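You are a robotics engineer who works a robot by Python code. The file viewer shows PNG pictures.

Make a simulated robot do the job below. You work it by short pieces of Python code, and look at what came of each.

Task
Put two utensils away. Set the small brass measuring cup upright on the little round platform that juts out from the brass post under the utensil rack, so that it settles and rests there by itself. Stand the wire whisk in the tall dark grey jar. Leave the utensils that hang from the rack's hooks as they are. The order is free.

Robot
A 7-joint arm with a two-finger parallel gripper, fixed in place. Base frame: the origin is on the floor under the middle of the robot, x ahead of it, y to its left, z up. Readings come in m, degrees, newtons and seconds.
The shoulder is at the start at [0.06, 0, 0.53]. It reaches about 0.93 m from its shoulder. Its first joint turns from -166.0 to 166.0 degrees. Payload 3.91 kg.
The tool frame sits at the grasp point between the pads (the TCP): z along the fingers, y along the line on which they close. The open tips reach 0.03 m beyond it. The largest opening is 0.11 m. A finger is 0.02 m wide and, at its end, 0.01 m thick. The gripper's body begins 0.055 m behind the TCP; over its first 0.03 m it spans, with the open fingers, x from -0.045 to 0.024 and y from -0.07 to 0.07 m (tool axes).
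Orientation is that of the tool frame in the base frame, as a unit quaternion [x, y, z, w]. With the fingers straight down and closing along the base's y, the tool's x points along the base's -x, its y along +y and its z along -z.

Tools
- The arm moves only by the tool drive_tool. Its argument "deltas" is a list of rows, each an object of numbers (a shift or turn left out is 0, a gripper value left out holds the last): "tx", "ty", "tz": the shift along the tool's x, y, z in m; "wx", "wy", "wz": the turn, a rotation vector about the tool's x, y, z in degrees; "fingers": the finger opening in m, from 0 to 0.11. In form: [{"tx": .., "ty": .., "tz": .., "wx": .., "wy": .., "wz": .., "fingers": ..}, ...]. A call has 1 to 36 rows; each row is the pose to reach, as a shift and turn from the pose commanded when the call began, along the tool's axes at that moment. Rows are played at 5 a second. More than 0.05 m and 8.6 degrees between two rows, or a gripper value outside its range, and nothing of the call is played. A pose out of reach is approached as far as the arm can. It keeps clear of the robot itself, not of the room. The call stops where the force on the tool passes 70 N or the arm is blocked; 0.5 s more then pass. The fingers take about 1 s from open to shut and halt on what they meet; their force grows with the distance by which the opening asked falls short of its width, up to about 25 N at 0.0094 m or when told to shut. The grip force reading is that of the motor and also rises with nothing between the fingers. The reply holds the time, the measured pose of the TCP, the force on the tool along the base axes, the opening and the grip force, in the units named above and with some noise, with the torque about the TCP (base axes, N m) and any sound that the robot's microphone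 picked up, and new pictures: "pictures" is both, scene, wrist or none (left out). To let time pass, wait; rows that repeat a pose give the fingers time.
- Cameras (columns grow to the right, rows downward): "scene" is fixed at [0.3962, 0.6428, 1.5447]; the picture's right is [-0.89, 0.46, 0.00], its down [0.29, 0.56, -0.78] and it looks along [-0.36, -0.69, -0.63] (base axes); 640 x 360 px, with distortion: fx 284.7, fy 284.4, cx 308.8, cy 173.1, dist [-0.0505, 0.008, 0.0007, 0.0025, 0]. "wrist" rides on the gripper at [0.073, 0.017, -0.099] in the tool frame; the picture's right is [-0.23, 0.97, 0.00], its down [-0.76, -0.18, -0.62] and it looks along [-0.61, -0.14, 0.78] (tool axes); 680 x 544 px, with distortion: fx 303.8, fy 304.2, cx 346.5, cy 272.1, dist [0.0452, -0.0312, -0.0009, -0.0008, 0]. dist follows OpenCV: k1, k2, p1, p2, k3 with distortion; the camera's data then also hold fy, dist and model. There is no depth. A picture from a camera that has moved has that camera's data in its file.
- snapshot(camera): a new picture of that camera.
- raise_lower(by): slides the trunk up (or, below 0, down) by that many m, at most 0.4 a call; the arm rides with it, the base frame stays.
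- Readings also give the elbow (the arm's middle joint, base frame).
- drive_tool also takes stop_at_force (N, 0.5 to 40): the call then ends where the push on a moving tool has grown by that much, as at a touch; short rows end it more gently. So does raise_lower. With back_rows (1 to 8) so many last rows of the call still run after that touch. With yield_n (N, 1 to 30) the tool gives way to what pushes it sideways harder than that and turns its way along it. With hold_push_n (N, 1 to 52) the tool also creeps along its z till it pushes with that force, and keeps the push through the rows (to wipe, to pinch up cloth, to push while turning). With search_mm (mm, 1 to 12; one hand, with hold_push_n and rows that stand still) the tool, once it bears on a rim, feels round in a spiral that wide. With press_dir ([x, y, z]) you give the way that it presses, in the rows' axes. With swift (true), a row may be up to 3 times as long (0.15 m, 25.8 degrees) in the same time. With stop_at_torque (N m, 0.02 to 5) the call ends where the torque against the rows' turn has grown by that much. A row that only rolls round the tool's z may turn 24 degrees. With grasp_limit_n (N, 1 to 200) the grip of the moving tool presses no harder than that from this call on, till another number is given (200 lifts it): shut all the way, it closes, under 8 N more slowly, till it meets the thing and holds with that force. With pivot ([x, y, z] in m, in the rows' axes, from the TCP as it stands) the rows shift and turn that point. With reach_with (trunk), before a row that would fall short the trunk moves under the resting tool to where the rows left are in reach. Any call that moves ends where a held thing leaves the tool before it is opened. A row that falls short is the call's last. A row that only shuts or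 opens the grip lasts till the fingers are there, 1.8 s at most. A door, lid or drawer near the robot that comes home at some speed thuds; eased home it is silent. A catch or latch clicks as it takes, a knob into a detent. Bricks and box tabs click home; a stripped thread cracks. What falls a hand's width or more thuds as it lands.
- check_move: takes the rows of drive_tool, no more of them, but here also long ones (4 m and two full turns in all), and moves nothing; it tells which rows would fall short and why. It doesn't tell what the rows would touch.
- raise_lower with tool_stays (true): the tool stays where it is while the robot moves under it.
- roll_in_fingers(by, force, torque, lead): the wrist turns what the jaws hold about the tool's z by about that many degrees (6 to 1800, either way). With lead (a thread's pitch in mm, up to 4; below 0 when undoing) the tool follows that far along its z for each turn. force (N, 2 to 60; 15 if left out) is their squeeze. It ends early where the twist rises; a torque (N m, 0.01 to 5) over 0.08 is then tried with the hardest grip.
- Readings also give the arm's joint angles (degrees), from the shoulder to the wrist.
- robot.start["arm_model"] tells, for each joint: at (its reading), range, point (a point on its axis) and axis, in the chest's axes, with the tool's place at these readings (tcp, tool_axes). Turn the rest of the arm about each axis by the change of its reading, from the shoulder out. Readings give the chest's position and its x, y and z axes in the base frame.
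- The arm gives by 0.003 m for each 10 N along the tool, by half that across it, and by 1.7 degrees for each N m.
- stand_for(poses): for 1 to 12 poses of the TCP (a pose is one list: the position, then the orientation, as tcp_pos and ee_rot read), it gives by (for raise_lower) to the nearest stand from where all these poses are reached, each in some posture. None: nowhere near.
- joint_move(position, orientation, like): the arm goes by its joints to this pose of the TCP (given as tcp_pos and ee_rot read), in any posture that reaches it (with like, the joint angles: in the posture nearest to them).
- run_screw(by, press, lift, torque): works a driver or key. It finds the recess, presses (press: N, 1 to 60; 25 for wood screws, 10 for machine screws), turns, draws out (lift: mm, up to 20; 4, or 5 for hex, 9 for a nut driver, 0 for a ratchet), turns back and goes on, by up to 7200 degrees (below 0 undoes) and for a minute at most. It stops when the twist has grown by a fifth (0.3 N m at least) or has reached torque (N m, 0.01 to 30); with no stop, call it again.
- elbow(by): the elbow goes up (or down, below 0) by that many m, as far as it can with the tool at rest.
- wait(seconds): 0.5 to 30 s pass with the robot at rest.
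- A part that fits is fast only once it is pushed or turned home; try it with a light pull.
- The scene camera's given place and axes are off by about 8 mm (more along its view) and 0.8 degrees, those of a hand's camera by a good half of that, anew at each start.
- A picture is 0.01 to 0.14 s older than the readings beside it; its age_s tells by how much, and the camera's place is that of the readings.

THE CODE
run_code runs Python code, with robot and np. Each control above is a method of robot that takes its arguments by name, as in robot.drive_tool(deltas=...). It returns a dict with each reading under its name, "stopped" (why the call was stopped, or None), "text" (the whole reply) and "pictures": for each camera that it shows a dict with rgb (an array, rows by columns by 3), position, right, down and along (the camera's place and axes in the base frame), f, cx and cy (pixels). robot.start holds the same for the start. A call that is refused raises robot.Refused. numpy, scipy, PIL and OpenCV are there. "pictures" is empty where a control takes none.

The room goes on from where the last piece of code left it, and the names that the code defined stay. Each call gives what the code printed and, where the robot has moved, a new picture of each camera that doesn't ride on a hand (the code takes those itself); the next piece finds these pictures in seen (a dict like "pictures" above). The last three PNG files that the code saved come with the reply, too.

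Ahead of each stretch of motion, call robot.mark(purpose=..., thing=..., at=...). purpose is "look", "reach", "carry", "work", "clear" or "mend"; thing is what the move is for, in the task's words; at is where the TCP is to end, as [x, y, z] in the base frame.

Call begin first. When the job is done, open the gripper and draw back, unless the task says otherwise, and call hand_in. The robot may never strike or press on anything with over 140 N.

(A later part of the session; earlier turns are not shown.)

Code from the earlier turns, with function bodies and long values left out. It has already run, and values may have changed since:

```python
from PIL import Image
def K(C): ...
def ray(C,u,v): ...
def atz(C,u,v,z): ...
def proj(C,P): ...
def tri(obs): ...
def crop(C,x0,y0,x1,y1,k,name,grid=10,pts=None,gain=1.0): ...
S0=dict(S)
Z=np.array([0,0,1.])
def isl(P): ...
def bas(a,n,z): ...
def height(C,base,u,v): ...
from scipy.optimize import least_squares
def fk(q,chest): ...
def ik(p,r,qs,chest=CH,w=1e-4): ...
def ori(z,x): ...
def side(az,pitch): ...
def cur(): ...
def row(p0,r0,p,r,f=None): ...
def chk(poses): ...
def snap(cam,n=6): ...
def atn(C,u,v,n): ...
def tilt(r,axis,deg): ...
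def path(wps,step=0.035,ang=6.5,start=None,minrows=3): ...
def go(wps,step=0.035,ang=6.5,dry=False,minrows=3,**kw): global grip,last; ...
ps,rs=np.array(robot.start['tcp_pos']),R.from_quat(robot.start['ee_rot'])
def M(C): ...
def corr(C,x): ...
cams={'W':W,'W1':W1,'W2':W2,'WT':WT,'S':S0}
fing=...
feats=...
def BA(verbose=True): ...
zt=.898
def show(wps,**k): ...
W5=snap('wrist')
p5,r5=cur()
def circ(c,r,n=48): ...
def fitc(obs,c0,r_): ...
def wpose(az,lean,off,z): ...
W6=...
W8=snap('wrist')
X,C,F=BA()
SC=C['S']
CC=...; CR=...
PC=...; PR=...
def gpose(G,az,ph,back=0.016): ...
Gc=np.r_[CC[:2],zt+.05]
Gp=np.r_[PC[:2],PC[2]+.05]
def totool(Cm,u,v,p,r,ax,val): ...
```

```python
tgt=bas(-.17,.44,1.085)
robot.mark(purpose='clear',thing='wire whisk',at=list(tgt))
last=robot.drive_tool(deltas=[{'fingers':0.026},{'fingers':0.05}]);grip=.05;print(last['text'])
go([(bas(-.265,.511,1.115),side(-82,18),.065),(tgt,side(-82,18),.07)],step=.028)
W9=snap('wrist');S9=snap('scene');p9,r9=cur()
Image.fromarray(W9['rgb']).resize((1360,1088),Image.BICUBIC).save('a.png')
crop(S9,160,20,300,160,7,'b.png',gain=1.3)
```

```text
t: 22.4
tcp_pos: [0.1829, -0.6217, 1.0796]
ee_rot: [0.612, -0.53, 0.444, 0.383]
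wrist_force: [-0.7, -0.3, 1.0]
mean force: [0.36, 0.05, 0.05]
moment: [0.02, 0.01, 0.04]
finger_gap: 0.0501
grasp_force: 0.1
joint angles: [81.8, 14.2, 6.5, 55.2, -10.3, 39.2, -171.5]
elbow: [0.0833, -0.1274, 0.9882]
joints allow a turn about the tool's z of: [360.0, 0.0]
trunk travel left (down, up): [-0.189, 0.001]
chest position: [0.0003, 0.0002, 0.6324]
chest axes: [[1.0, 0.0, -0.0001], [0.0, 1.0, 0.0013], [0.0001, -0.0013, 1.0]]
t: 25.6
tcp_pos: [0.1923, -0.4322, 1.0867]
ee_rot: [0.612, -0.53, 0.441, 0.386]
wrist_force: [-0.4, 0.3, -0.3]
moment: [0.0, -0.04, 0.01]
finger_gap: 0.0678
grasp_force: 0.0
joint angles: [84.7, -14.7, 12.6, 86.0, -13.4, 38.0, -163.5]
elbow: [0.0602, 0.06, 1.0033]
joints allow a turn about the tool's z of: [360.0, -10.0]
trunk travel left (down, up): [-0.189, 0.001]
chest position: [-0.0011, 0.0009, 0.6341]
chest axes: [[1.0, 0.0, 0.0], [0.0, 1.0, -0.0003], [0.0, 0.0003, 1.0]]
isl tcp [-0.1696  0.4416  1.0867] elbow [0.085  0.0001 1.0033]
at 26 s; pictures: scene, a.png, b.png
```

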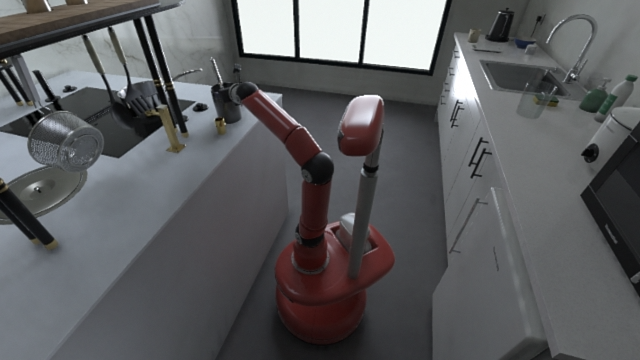

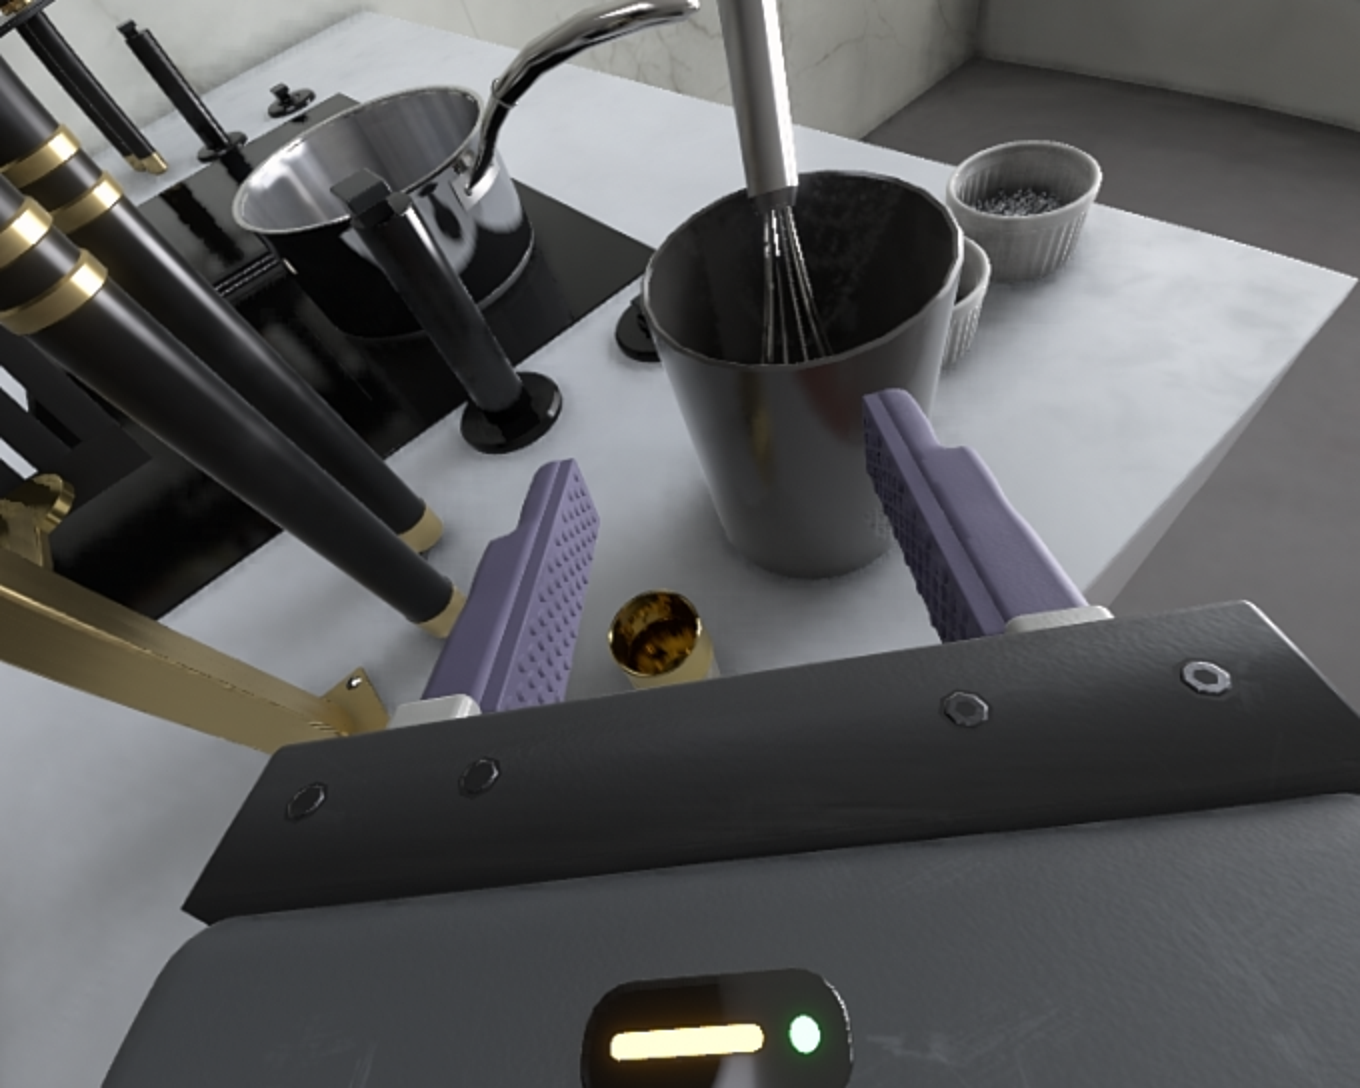

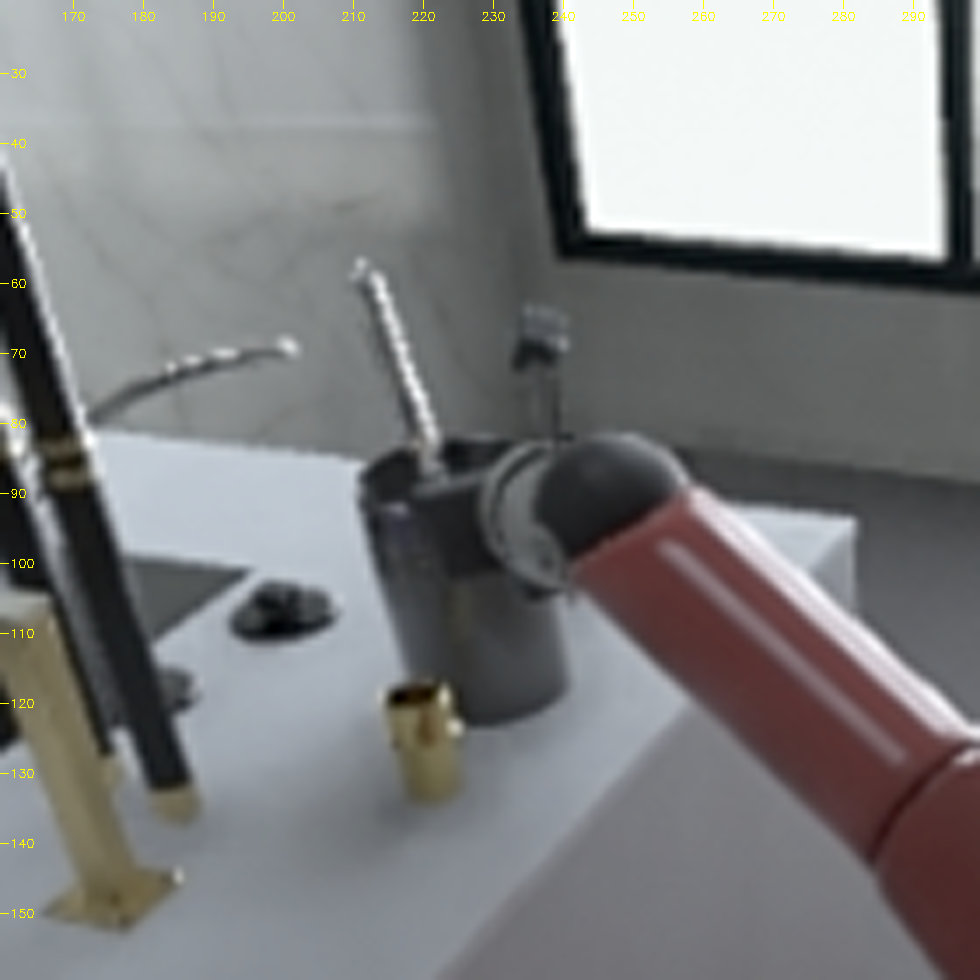

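```python
cams['W9']=W9;feats['far'].append(('W9',488,28.5));feats['corner']=[('W9',678,139),('S',282,93.7)];feats['pl3']=[('W9',179.5,333),('S',173,142.3)]
feats.pop('pl3')
fing+=[((1,-.034),(287,229)),((-1,-.034),(299.5,260)),((1,.034),(431.5,198))]
X,C,F=BA(False);SC=C['S'];print(X[:6])
cupobs=lambda:[(C['W5'],[(503,314),(508,304),(521,299),(535,302.5),(543,310)]),(SC,[(214,119.5),(219,116.7),(223.7,118.3),(219,120.8)]),(C['W9'],[(304,318),(311,301),(328,294),(344,300),(350.5,314),(343,332),(325,338.5),(310,333)])]
CC,CR=fitc(cupobs(),CC,CR)
crop(W9,280,280,380,360,10,'b.png',pts=proj(C['W9'],circ(CC,CR,24)),gain=1.4)
crop(W9,0,200,100,320,8,'c.png',pts=proj(C['W9'],circ(PC,PR,24)),gain=1.8)
ph=17
Gc=np.r_[CC[:2],zt+.051]
robot.mark(purpose='reach',thing='small brass measuring cup',at=list(gpose(Gc,-82,ph)[0]))
go([(bas(-.125,.437,1.035),side(-82,ph)),gpose(Gc+[0,0,.01],-82,ph,.07)],step=.028)
W10=snap('wrist');S10=snap('scene');p10,r10=cur()
Image.fromarray(W10['rgb']).resize((1360,1088),Image.BICUBIC).save('a.png')
```

```text
[-0.008  -0.0004 -0.0014  0.006   0.001   0.0002]
circle [-0.158   0.5052  0.9623] 0.02028009978403502 [0.4 0.5 0.6 0.4 1.3 0.2 0.4 0.3 0.8 0.4 1.  0.3 0.5 0.3 1.2 0.1 0.6]
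t: 27.4
tcp_pos: [0.2368, -0.4014, 0.9776]
ee_rot: [0.605, -0.528, 0.45, 0.391]
wrist_force: [0.1, -0.1, -0.3]
moment: [0.02, 0.0, 0.01]
finger_gap: 0.0678
grasp_force: 0.1
joint angles: [94.5, -23.0, 26.0, 109.5, -22.5, 21.7, -145.8]
elbow: [0.0868, 0.1125, 0.9935]
joints allow a turn about the tool's z of: [360.0, -50.0]
trunk travel left (down, up): [-0.189, 0.001]
chest position: [0.0005, 0.0007, 0.6339]
chest axes: [[1.0, 0.0, -0.0003], [0.0, 1.0, -0.0007], [0.0003, 0.0007, 1.0]]
isl tcp [-0.1164  0.4513  0.9776] elbow [ 0.1409 -0.0182  0.9935]
at 27 s; pictures: scene, b.png, c.png, a.png
```

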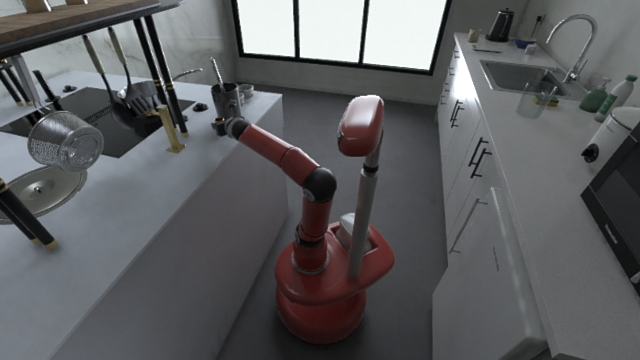

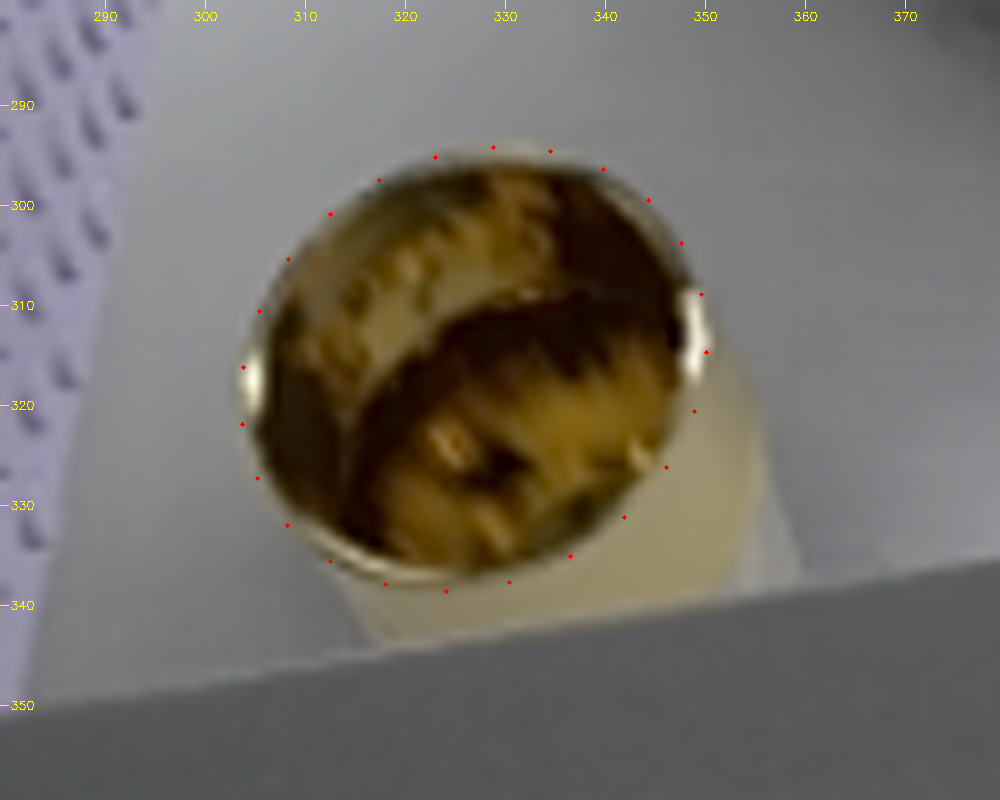

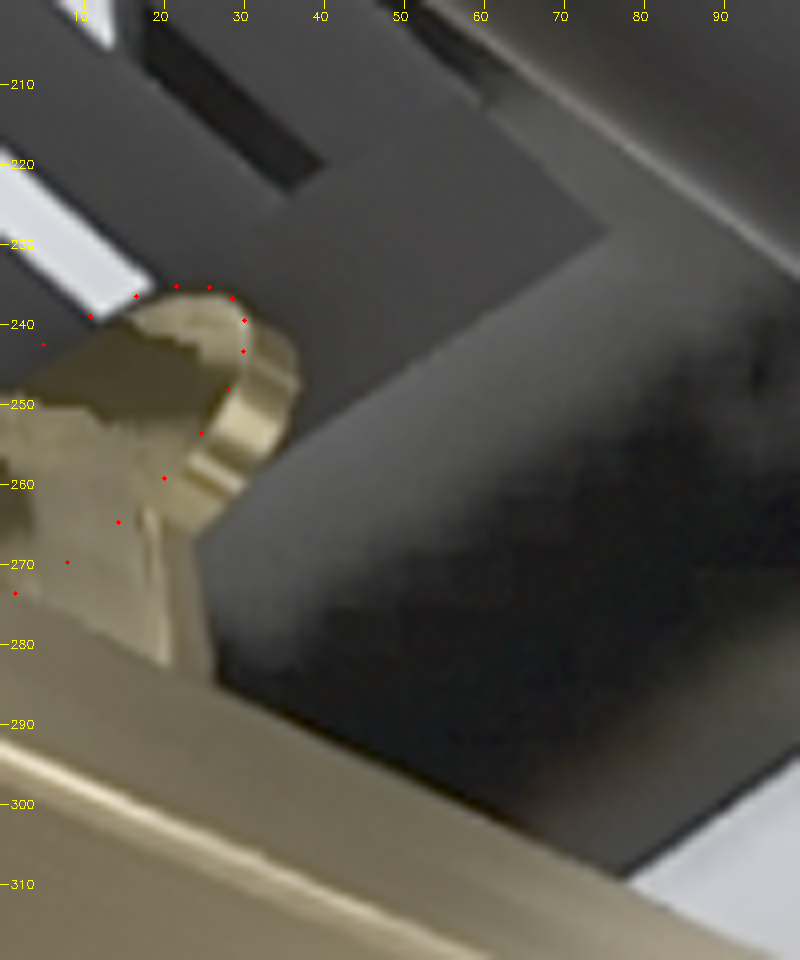

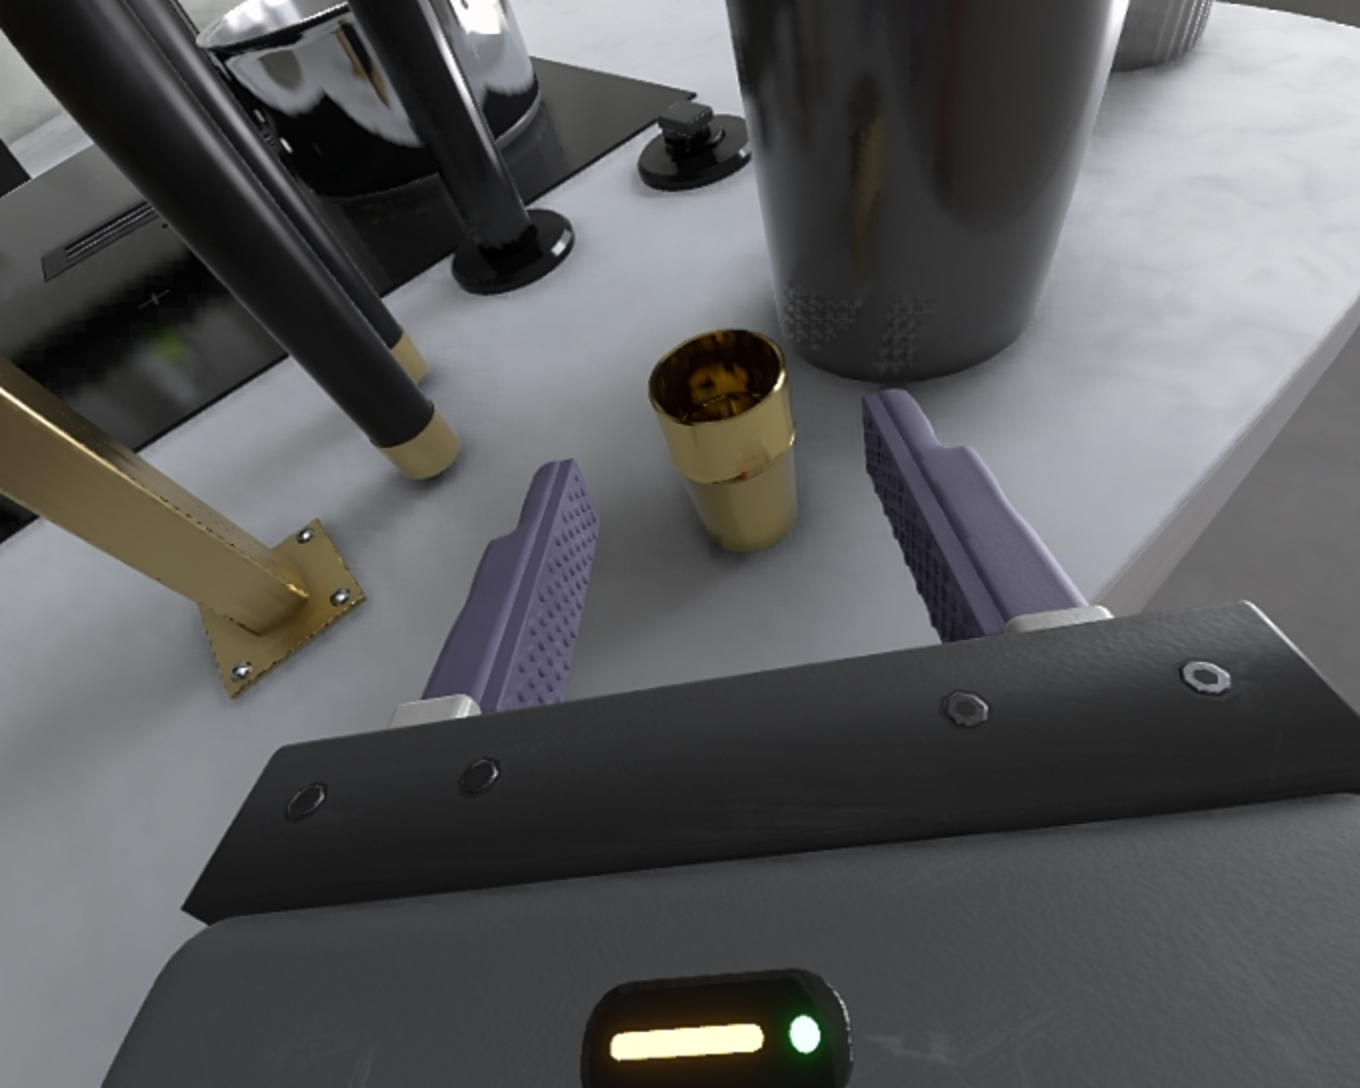

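```python
cams['W10']=W10
feats['hob'].append(('W10',348,46.5));feats['pl1'].append(('W10',115,347));feats['pl4']=[('W10',182,297.5),('S',185.5,144.8)];feats['pl3']=[('W9',179.5,333),('W10',158.5,259)]
X,C,F=BA();SC=C['S']
crop(W10,300,150,420,290,8,'a.png',gain=1.3,pts=np.r_[proj(C['W10'],circ(CC,CR,24)),proj(C['W10'],circ(np.r_[CC[:2],zt],.015,24)),proj(C['W10'],circ(np.r_[CC[:2],zt+.042],.02,24))])
crop(W10,70,230,200,360,8,'b.png',gain=1.3)
```

```text
wrist [-0.0078 -0.0001 -0.0018] [ 0.3507 -0.0216 -0.0229] scene [ 0.0063  0.0008 -0.0014] [-0.7415 -0.267   0.3367] [ 0.0096  0.0288 -0.0003] rms 0.4026109818569656 max 1.7320069654550754
top [0.4014 0.8985] [0.0007 0.0013]
floor [ 0.4006 -0.0001] [0.0038 0.003 ]
pl1 [0.0286 0.5953 0.8986] [0.0015 0.0014 0.0022] [np.float64(0.2), np.float64(0.4), np.float64(0.3)]
pl2 [0.0284 0.6535 0.9005] [0.0031 0.0045 0.0042] [np.float64(0.0), np.float64(0.1)]
fc [0.7673 0.3998 0.    ] [0.0051 0.0045 0.003 ] [np.float64(0.1), np.float64(0.1)]
hend [0.0854 0.4281 0.9138] [0.0006 0.0006 0.0031] [np.float64(0.4), np.float64(0.1), np.float64(0.3)]
neck [0.1971 0.4274 0.9206] [0.0014 0.0013 0.002 ] [np.float64(1.5), np.float64(0.3), np.float64(1.0)]
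hob [-0.3922  0.8029  0.9006] [0.0019 0.0037 0.0029] [np.float64(0.6), np.float64(0.2), np.float64(0.3), np.float64(0.6), np.float64(0.2)]
pan [-0.41    0.7365  1.068 ] [0.0018 0.0115 0.006 ] [np.float64(0.5), np.float64(0.2), np.float64(0.5)]
spoon [0.089  0.7296 1.2315] [0.0028 0.0017 0.0014] [np.float64(0.3), np.float64(0.6), np.float64(0.7)]
spat [-0.0054  0.731   1.2326] [0.0029 0.0022 0.0014] [np.float64(0.5), np.float64(0.2), np.float64(0.4)]
hob2 [0.1249 0.8039 0.901 ] [0.0033 0.0034 0.0037] [np.float64(0.0), np.float64(0.0)]
far [-2.9185  2.1177 -0.1025] [0.0685 0.2896 0.1256] [np.float64(0.5), np.float64(0.8), np.float64(0.3)]
corner [-0.6062  0.4025  0.8945] [0.0076 0.0093 0.0072] [np.float64(0.1), np.float64(0.3)]
pl4 [-0.0287  0.5968  0.8973] [0.0029 0.0022 0.0031] [np.float64(0.2), np.float64(0.6)]
pl3 [-0.0294  0.6516  0.9008] [0.0053 0.0035 0.0047] [np.float64(0.2), np.float64(0.1)]
at 27 s; pictures: a.png, b.png
```

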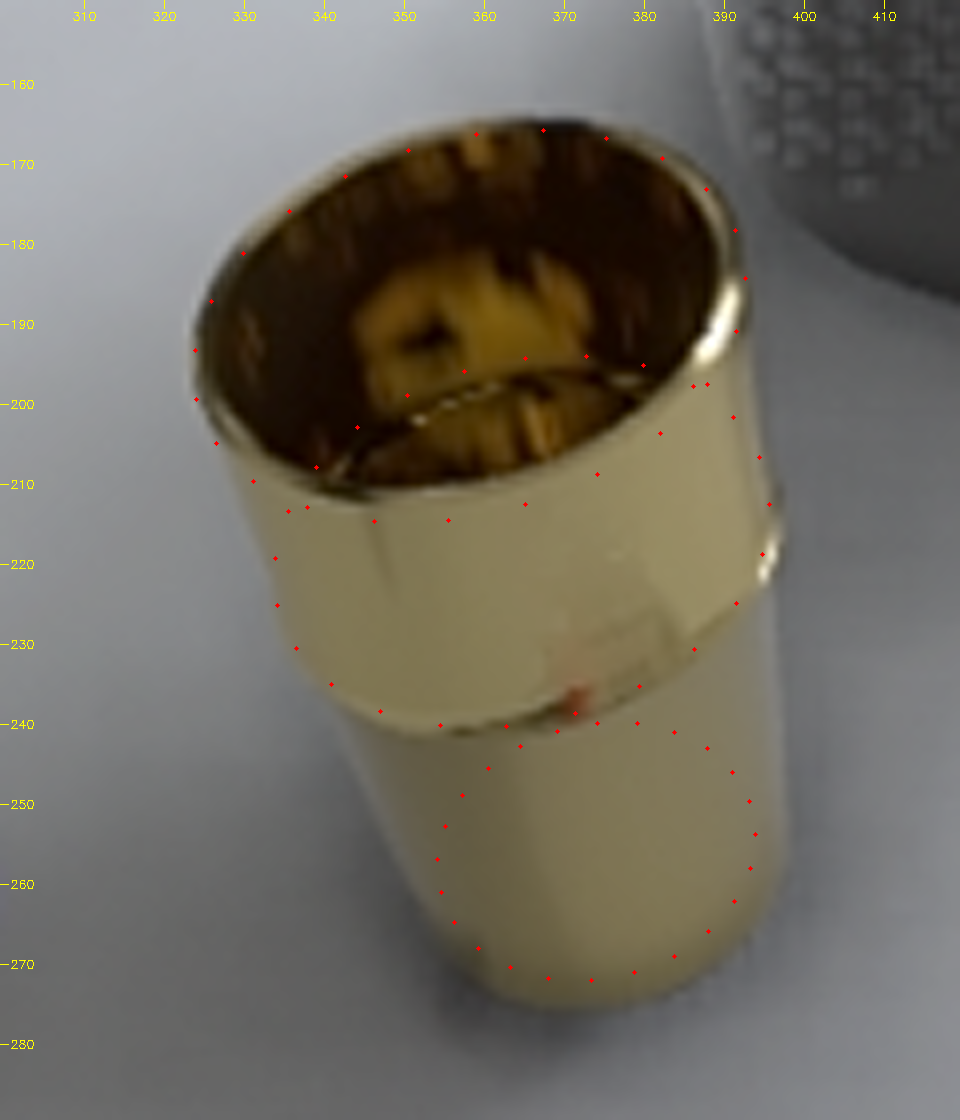

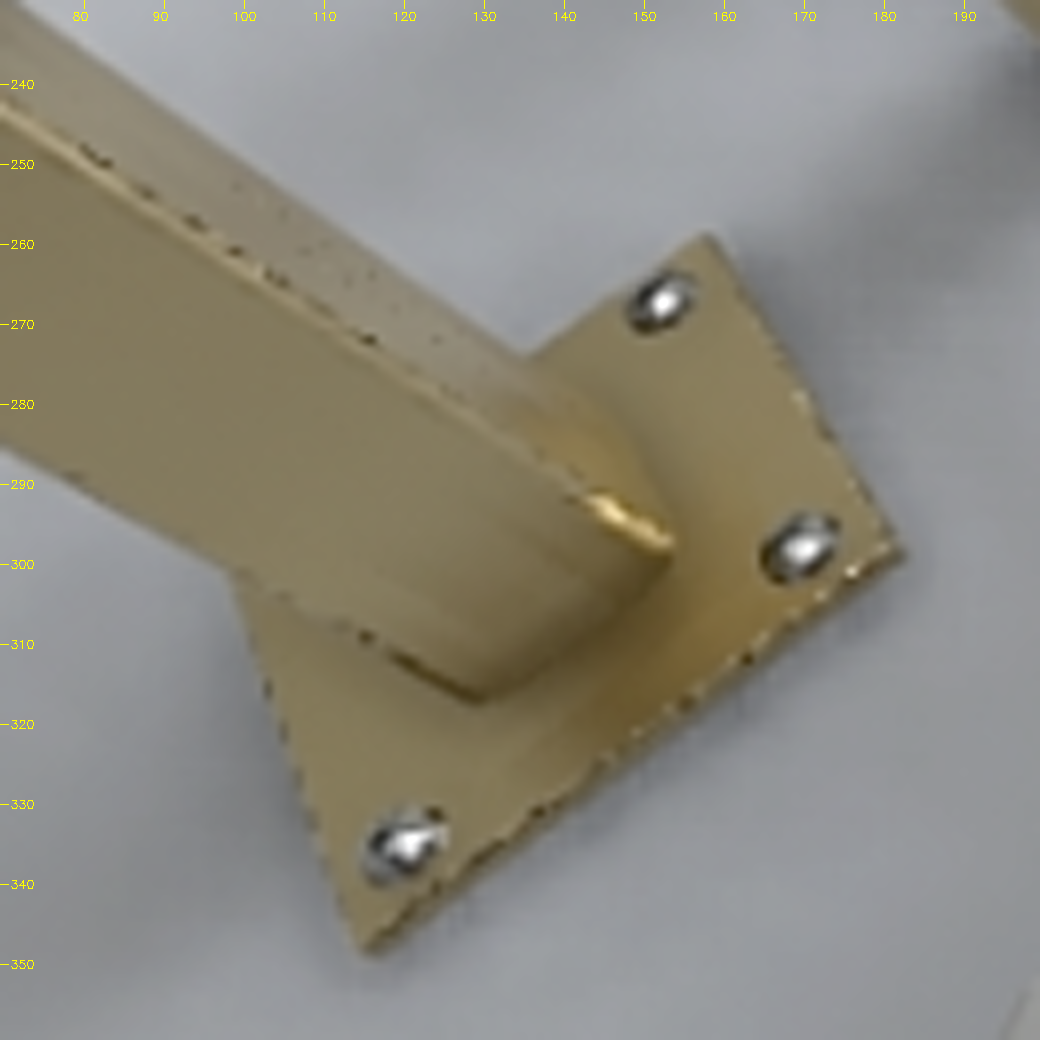

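```python
CC,CR=fitc(cupobs()+[(C['W10'],[(323.3,193),(330,178.5),(345,168),(365,164),(382,167.5),(392.3,183),(386,198),(370,208),(348,212),(331,207)])],CC,CR)
platobs=lambda:[(C['W6'],[(239.5,355),(243,348.5),(250,344),(257,342.5)]),(C['W5'],[(303,247.5),(305.5,240),(311,237.5)]),(SC,[(144,112.5),(148,109.7),(153,109),(148,115)]),(C['W9'],[(2,247.5),(14,240),(24,236),(30.5,241),(28.5,249),(22,257)])]
PC,PR=fitc(platobs(),PC,PR)
print([isl(atz(C['W10'],*p,.901)) for p in[(129.5,317),(154,298.5)]])
Gc=np.r_[CC[:2],zt+.054]
go([gpose(Gc+[0,0,.002],-82,ph,.04),gpose(Gc,-82,ph,.015)],step=.016)
W11=snap('wrist');p11,r11=cur()
print('cup in tool',r11.inv().apply(Gc-p11))
crop(W11,200,120,520,400,4,'a.png',grid=20,pts=proj(corr(W11,X[:6]),circ(CC,CR,24)))
```

```text
circle [-0.1573  0.5039  0.965 ] 0.01996298904045284 [0.  0.8 0.7 0.4 1.3 0.2 0.1 0.2 0.3 0.6 0.7 0.2 0.3 0.8 1.8 0.3 0.5 0.1
 0.2 0.2 0.3 0.5 0.3 0.4 0.4 0.6 0.4]
circle [0.0016 0.6961 1.0489] 0.019394987443217073 [0.1 1.2 0.6 0.2 0.1 0.5 1.8 0.2 0.7 1.3 0.3 0.3 0.8 0.2 0.1 0.2 0.4]
[array([0.0102, 0.6107, 0.901 ]), array([-0.0116,  0.6113,  0.901 ])]
t: 29.1
tcp_pos: [0.2433, -0.4542, 0.9575]
ee_rot: [0.605, -0.529, 0.449, 0.39]
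wrist_force: [0.0, 0.4, -0.4]
moment: [0.0, -0.01, 0.02]
finger_gap: 0.0678
grasp_force: 0.0
joint angles: [104.3, -16.2, 34.6, 107.3, -28.4, 16.8, -140.4]
elbow: [0.0975, 0.0673, 1.0031]
joints allow a turn about the tool's z of: [360.0, -50.0]
trunk travel left (down, up): [-0.189, 0.001]
chest position: [0.0012, 0.0001, 0.6335]
chest axes: [[1.0, 0.0, -0.0004], [0.0, 1.0, -0.0003], [0.0004, 0.0003, 1.0]]
isl tcp [-0.1491  0.4932  0.9575] elbow [0.1165 0.0214 1.0031]
cup in tool [-0.0013  0.0001  0.0145]
at 29 s; pictures: scene, a.png
```

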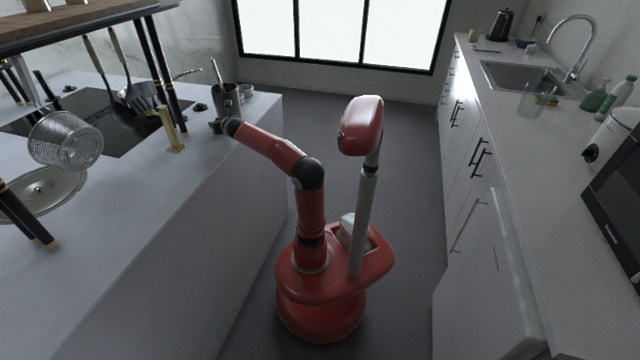

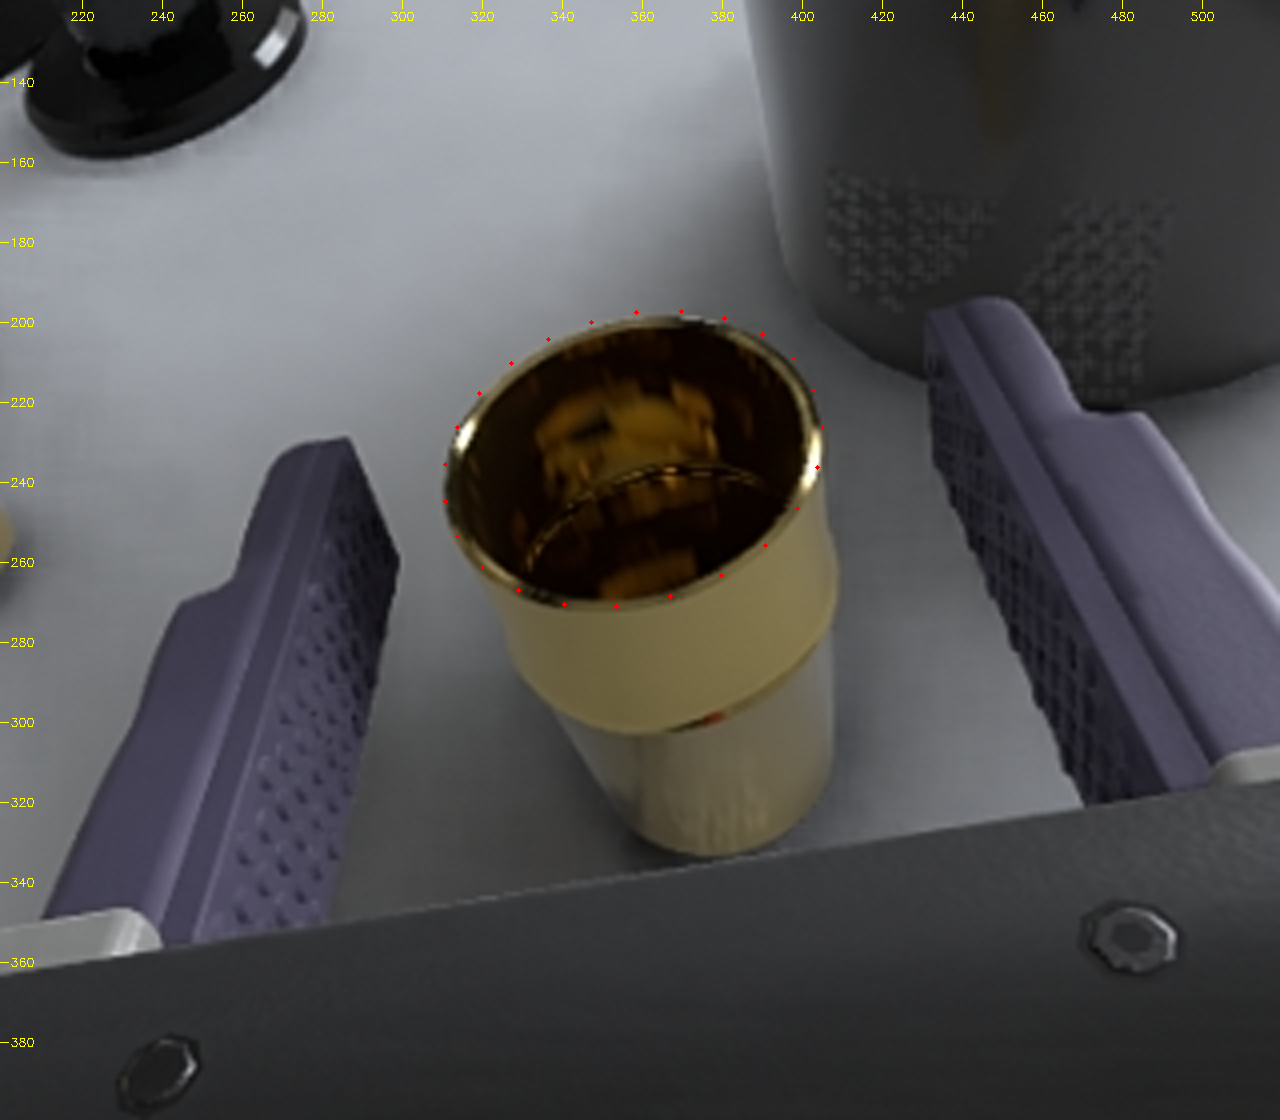

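```python
last=robot.drive_tool(deltas=[{'fingers':0.0}],grasp_limit_n=15);grip=0.;print(last['text'])
W12=snap('wrist');p12,r12=cur()
BOT=r11.inv().apply(np.r_[CC[:2],zt]-p11);UP=r12.inv().apply(Z);print(BOT,r12.inv().apply(np.r_[CC[:2],zt]-p12))
if .034<last['finger_gap']<.043:
    robot.mark(purpose='carry',thing='small brass measuring cup',at=list(gpose(PC+[0,0,.054],-60,ph)[0]))
    go([gpose(Gc+bas(.008,0,.045),-81,ph),gpose(bas(-.03,.545,1.135),-72,ph)],step=.028)
W13=snap('wrist');S13=snap('scene');p13,r13=cur()
Image.fromarray(W13['rgb']).resize((1360,1088),Image.BICUBIC).save('a.png')
crop(W12,200,120,520,400,3,'b.png',grid=20,pts=proj(corr(W12,X[:6]),circ(CC,CR,24)))
C13=corr(W13,X[:6]);u,v=proj(C13,PC)[0].astype(int)
crop(W13,u-50,v-50,u+50,v+60,10,'c.png',pts=proj(C13,circ(PC,PR,24)),gain=1.6)
```

```text
t: 30.4
tcp_pos: [0.2431, -0.4546, 0.9573]
ee_rot: [0.606, -0.528, 0.449, 0.391]
wrist_force: [-0.8, -0.7, 0.3]
mean force: [0.02, -0.17, 0.26]
moment: [0.01, 0.04, 0.01]
finger_gap: 0.039
grasp_force: 14.5
joint angles: [104.6, -16.2, 34.8, 107.3, -28.7, 16.7, -140.1]
elbow: [0.104, 0.0674, 1.0028]
joints allow a turn about the tool's z of: [360.0, -50.0]
trunk travel left (down, up): [-0.189, 0.001]
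chest position: [0.0012, 0.0001, 0.6335]
chest axes: [[1.0, 0.0, -0.0003], [0.0, 1.0, -0.0003], [0.0003, 0.0003, 1.0]]
[-0.053   0.0003  0.0302] [-0.0529 -0.0001  0.0298]
t: 33.1
tcp_pos: [0.3589, -0.3904, 1.1397]
ee_rot: [0.651, -0.473, 0.48, 0.348]
wrist_force: [0.9, 0.3, -1.2]
moment: [-0.02, 0.03, -0.01]
finger_gap: 0.039
grasp_force: 14.4
joint angles: [87.2, -3.1, 42.6, 65.2, -32.7, 52.2, -147.5]
elbow: [0.0852, -0.0074, 1.0108]
joints allow a turn about the tool's z of: [360.0, -20.0]
trunk travel left (down, up): [-0.189, 0.001]
chest position: [0.0015, -0.0001, 0.6334]
chest axes: [[1.0, 0.0, -0.0007], [0.0, 1.0, 0.0], [0.0007, 0.0, 1.0]]
isl tcp [-0.0223  0.5298  1.1397] elbow [0.055  0.0655 1.0108]
at 33 s; pictures: scene, a.png, b.png, c.png
```

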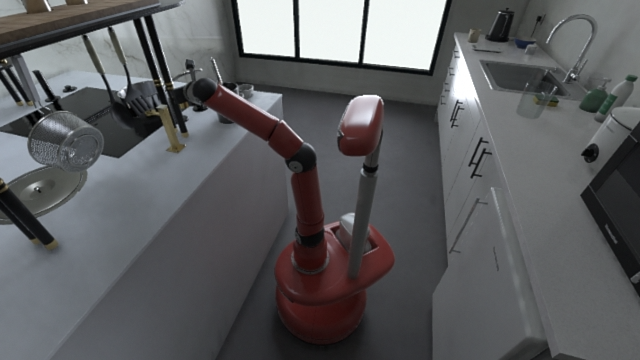

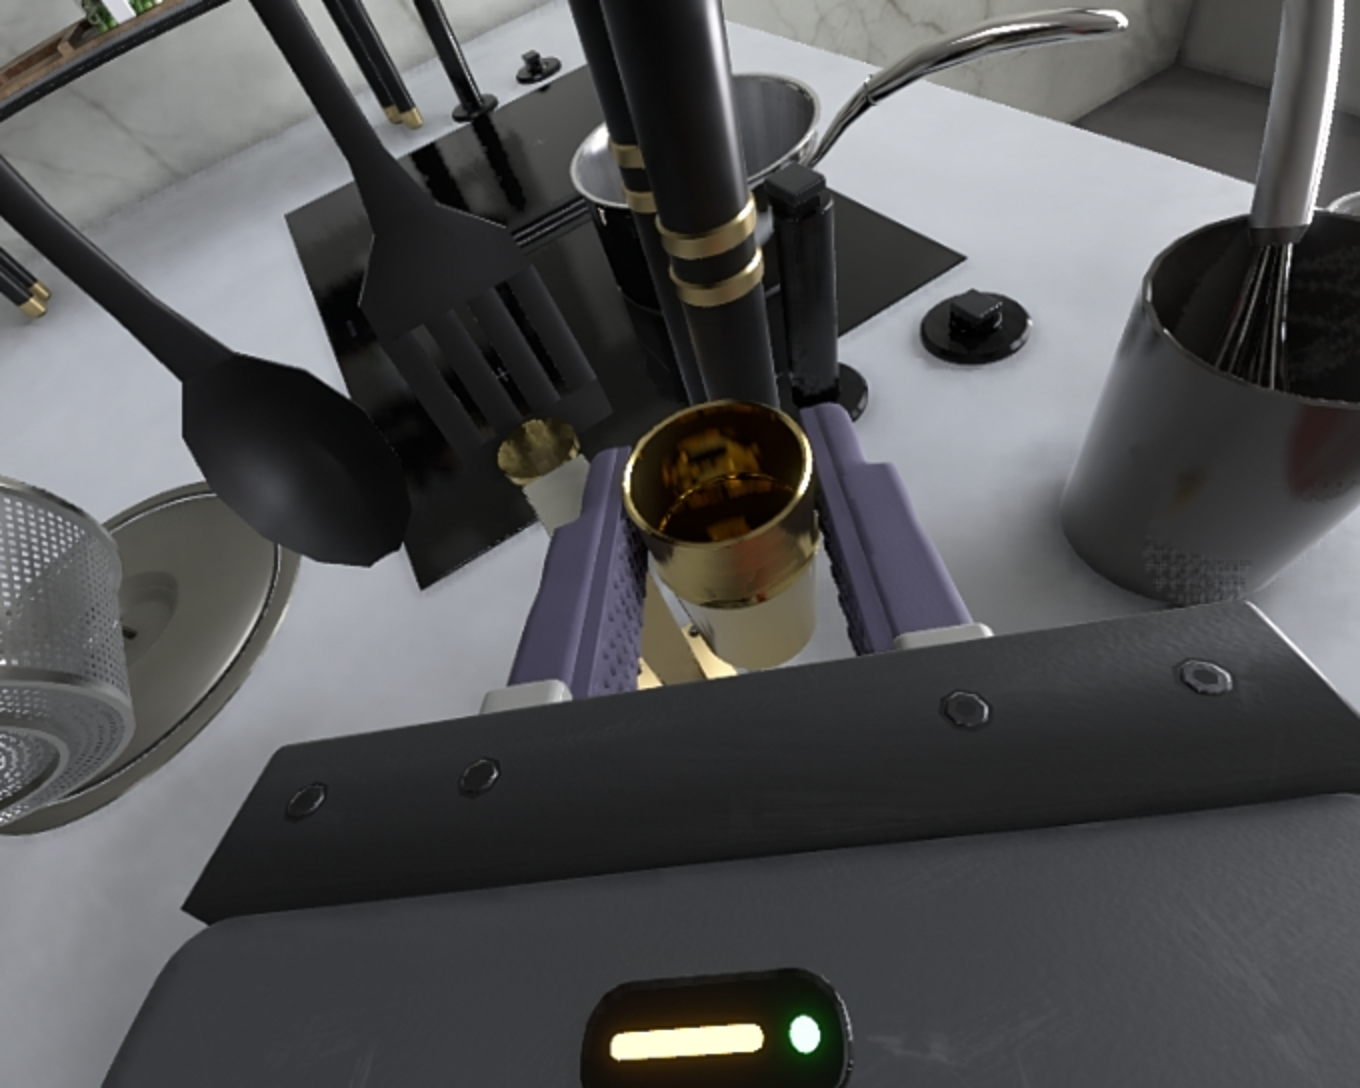

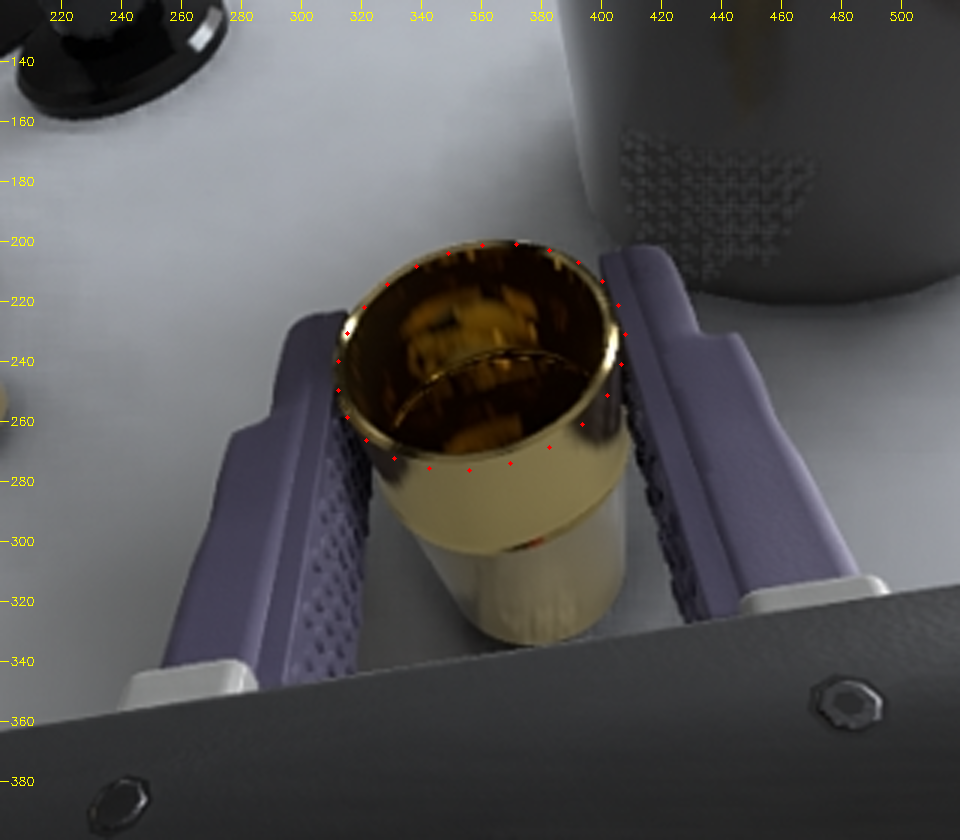

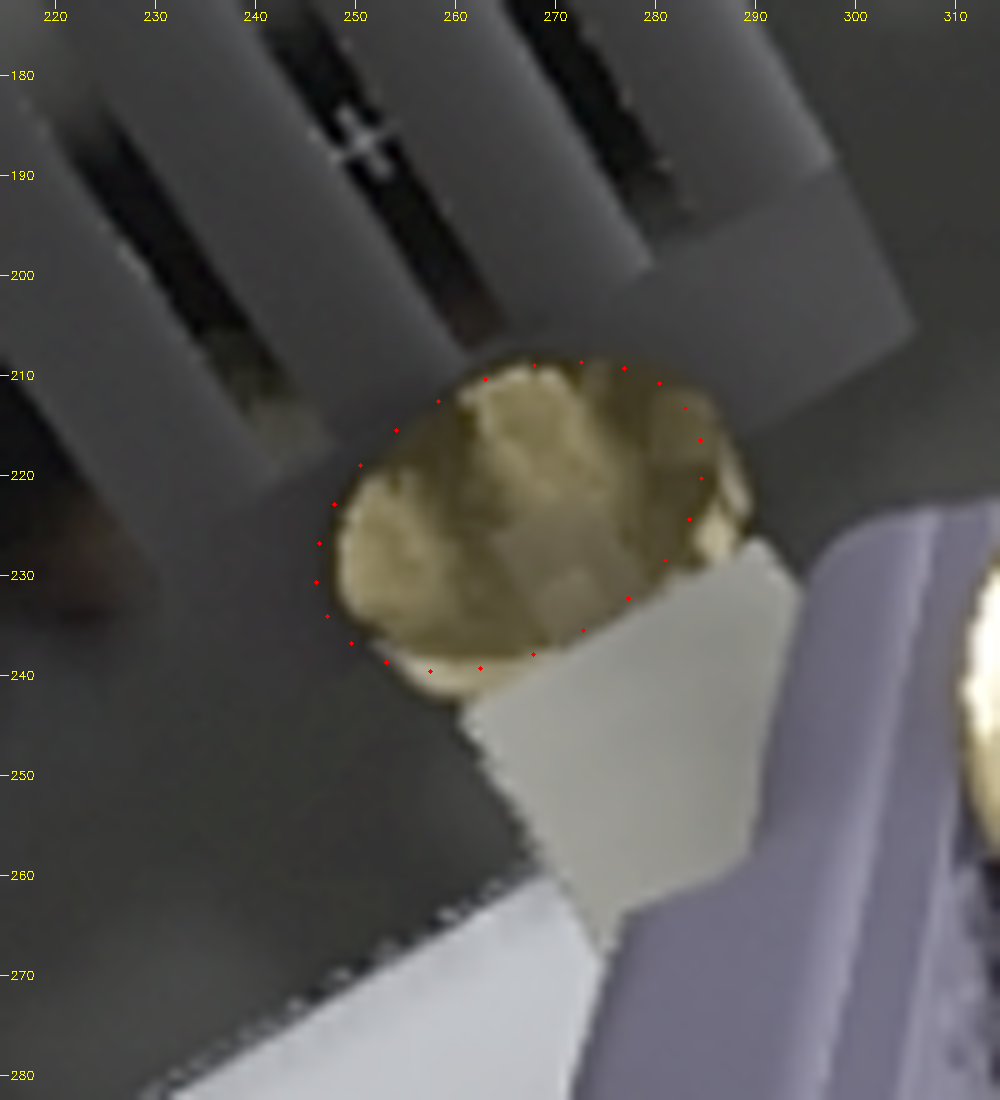

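```python
cams['W13']=W13
feats['hob'].append(('W13',483,129));feats['hob2'].append(('W13',210.5,294.5));feats['far'].append(('W13',589,32));feats['pan'].append(('W13',559,10))
feats['spLR']=[('W13',306,205),('W9',76,228.5)];feats['spB']=[('W13',298,189),('W9',60,212)];feats['spL']=[('W13',179.5,152),('W6',197,311.5),('W5',260.5,200)]
feats['sl3']=[('W13',282,197),('W9',38,221.5)];feats['sl2']=[('W13',263.5,206.5),('W9',15.5,237.5)]
feats['ptop']=[('W13',260.3,243.5),('S',155.7,107)]
X,C,F=BA();SC=C['S']
PC,PR=fitc(platobs()+[(C['W13'],[(248,229),(250,222),(256,215.5),(264,210),(273,208.5),(282,211.5),(286.3,218),(284,226),(259,238.3),(252,235.5),(266,238)])],PC,PR)
CT=C['WT'];rimpx=[(311,241),(318,222),(338,206.5),(366,199),(390,205),(402,217),(405.5,231),(398,251),(377,267),(350,273),(328,267),(315,255)]
e1=np.cross(UP,[0,1,0]);e1/=np.linalg.norm(e1);e2=np.cross(UP,e1);tt=np.linspace(0,2*np.pi,3000)
def f(x):
    pp=proj(CT,x[:3]+x[3]*(np.outer(np.cos(tt),e1)+np.outer(np.sin(tt),e2)))
    return [np.min(np.linalg.norm(pp-p,axis=1)) for p in rimpx]+[(x[3]-.02)/.0002]
s=least_squares(f,np.r_[BOT+.067*UP,.02],x_scale=.01);print('rim in tool',s.x,'bottom',s.x[:3]-.067*UP,BOT,np.round(s.fun,1))
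print(np.abs(W13['rgb'][195:335,310:410].astype(int)-W12['rgb'][195:335,310:410]).mean())
pts=np.r_[proj(CT,BOT+.067*UP+.02*(np.outer(np.cos(tt[::125]),e1)+np.outer(np.sin(tt[::125]),e2))),proj(CT,BOT+.017*(np.outer(np.cos(tt[::125]),e1)+np.outer(np.sin(tt[::125]),e2)))]
crop(W13,280,180,440,350,6,'a.png',pts=pts);crop(W12,280,180,440,350,6,'b.png',pts=pts)
```

```text
wrist [-0.0078 -0.0001 -0.002 ] [ 0.3251 -0.0351  0.0423] scene [ 0.0054  0.0005 -0.0014] [-0.759  -0.216   0.3378] [0.0095 0.0287 0.0008] rms 0.40405144237940716 max 1.7291634759915142
top [0.4012 0.8984] [0.0007 0.0013]
floor [ 0.4003 -0.0001] [0.0037 0.003 ]
pl1 [0.0285 0.5949 0.8989] [0.0015 0.0014 0.0021] [np.float64(0.3), np.float64(0.3), np.float64(0.4)]
pl2 [0.0282 0.6534 0.9004] [0.0031 0.0045 0.0041] [np.float64(0.0), np.float64(0.0)]
fc [0.7679 0.4004 0.    ] [0.0049 0.0043 0.003 ] [np.float64(0.1), np.float64(0.1)]
hend [0.0855 0.428  0.9138] [0.0006 0.0006 0.0031] [np.float64(0.4), np.float64(0.1), np.float64(0.3)]
neck [0.1972 0.4274 0.9207] [0.0014 0.0013 0.002 ] [np.float64(1.5), np.float64(0.3), np.float64(1.0)]
hob [-0.3919  0.8022  0.9005] [0.0018 0.0034 0.0026] [np.float64(0.5), np.float64(0.2), np.float64(0.2), np.float64(0.3), np.float64(0.2), np.float64(0.1)]
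pan [-0.4088  0.7346  1.068 ] [0.0016 0.0049 0.0025] [np.float64(0.3), np.float64(0.3), np.float64(0.8), np.float64(0.5)]
spoon [0.0889 0.7294 1.2314] [0.0028 0.0017 0.0013] [np.float64(0.4), np.float64(0.6), np.float64(0.8)]
spat [-0.0054  0.7308  1.2324] [0.0028 0.0022 0.0013] [np.float64(0.5), np.float64(0.2), np.float64(0.4)]
hob2 [0.1257 0.8016 0.9013] [0.0031 0.0027 0.0034] [np.float64(0.6), np.float64(0.1), np.float64(0.6)]
far [-2.733   2.0004 -0.0128] [0.0389 0.1558 0.0669] [np.float64(0.5), np.float64(1.1), np.float64(0.2), np.float64(0.4)]
corner [-0.6071  0.4023  0.894 ] [0.0075 0.0092 0.0071] [np.float64(0.1), np.float64(0.3)]
pl4 [-0.0287  0.5965  0.8975] [0.0029 0.0022 0.003 ] [np.float64(0.2), np.float64(0.5)]
pl3 [-0.0288  0.6545  0.8989] [0.0051 0.0033 0.0046] [np.float64(0.2), np.float64(0.1)]
spLR [-0.0435  0.7108  1.0308] [0.0024 0.0022 0.0021] [np.float64(0.4), np.float64(0.4)]
spB [-0.0444  0.7206  1.0455] [0.0024 0.0023 0.002 ] [np.float64(0.5), np.float64(0.4)]
spL [0.0303 0.7518 1.115 ] [0.0047 0.0034 0.0028] [np.float64(0.3), np.float64(0.4), np.float64(0.8)]
sl3 [-0.0265  0.7197  1.0484] [0.0025 0.0022 0.002 ] [np.float64(0.5), np.float64(0.4)]
sl2 [-0.0052  0.7201  1.0482] [0.0026 0.0021 0.002 ] [np.float64(0.6), np.float64(0.5)]
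ptop [0.0125 0.6367 1.0843] [0.0024 0.0025 0.0029] [np.float64(0.1), np.float64(0.1)]
circle [0.0003 0.6943 1.0504] 0.01897596984868785 [0.6 1.4 0.6 0.  0.6 0.7 1.9 0.1 0.4 0.8 0.7 0.  0.4 0.7 0.1 0.2 0.4 0.
 0.1 0.6 0.1 0.4 0.9 0.2 0.4 0.2 0.6 0.1]
rim in tool [0.0098 0.0001 0.011  0.02  ] bottom [-0.0543  0.0001  0.0305] [-0.053   0.0003  0.0302] [0.5 0.5 0.5 0.1 0.2 0.3 0.1 0.4 0.1 0.1 0.6 0.3 0. ]
27.192190476190476
at 33 s; pictures: a.png, b.png
```

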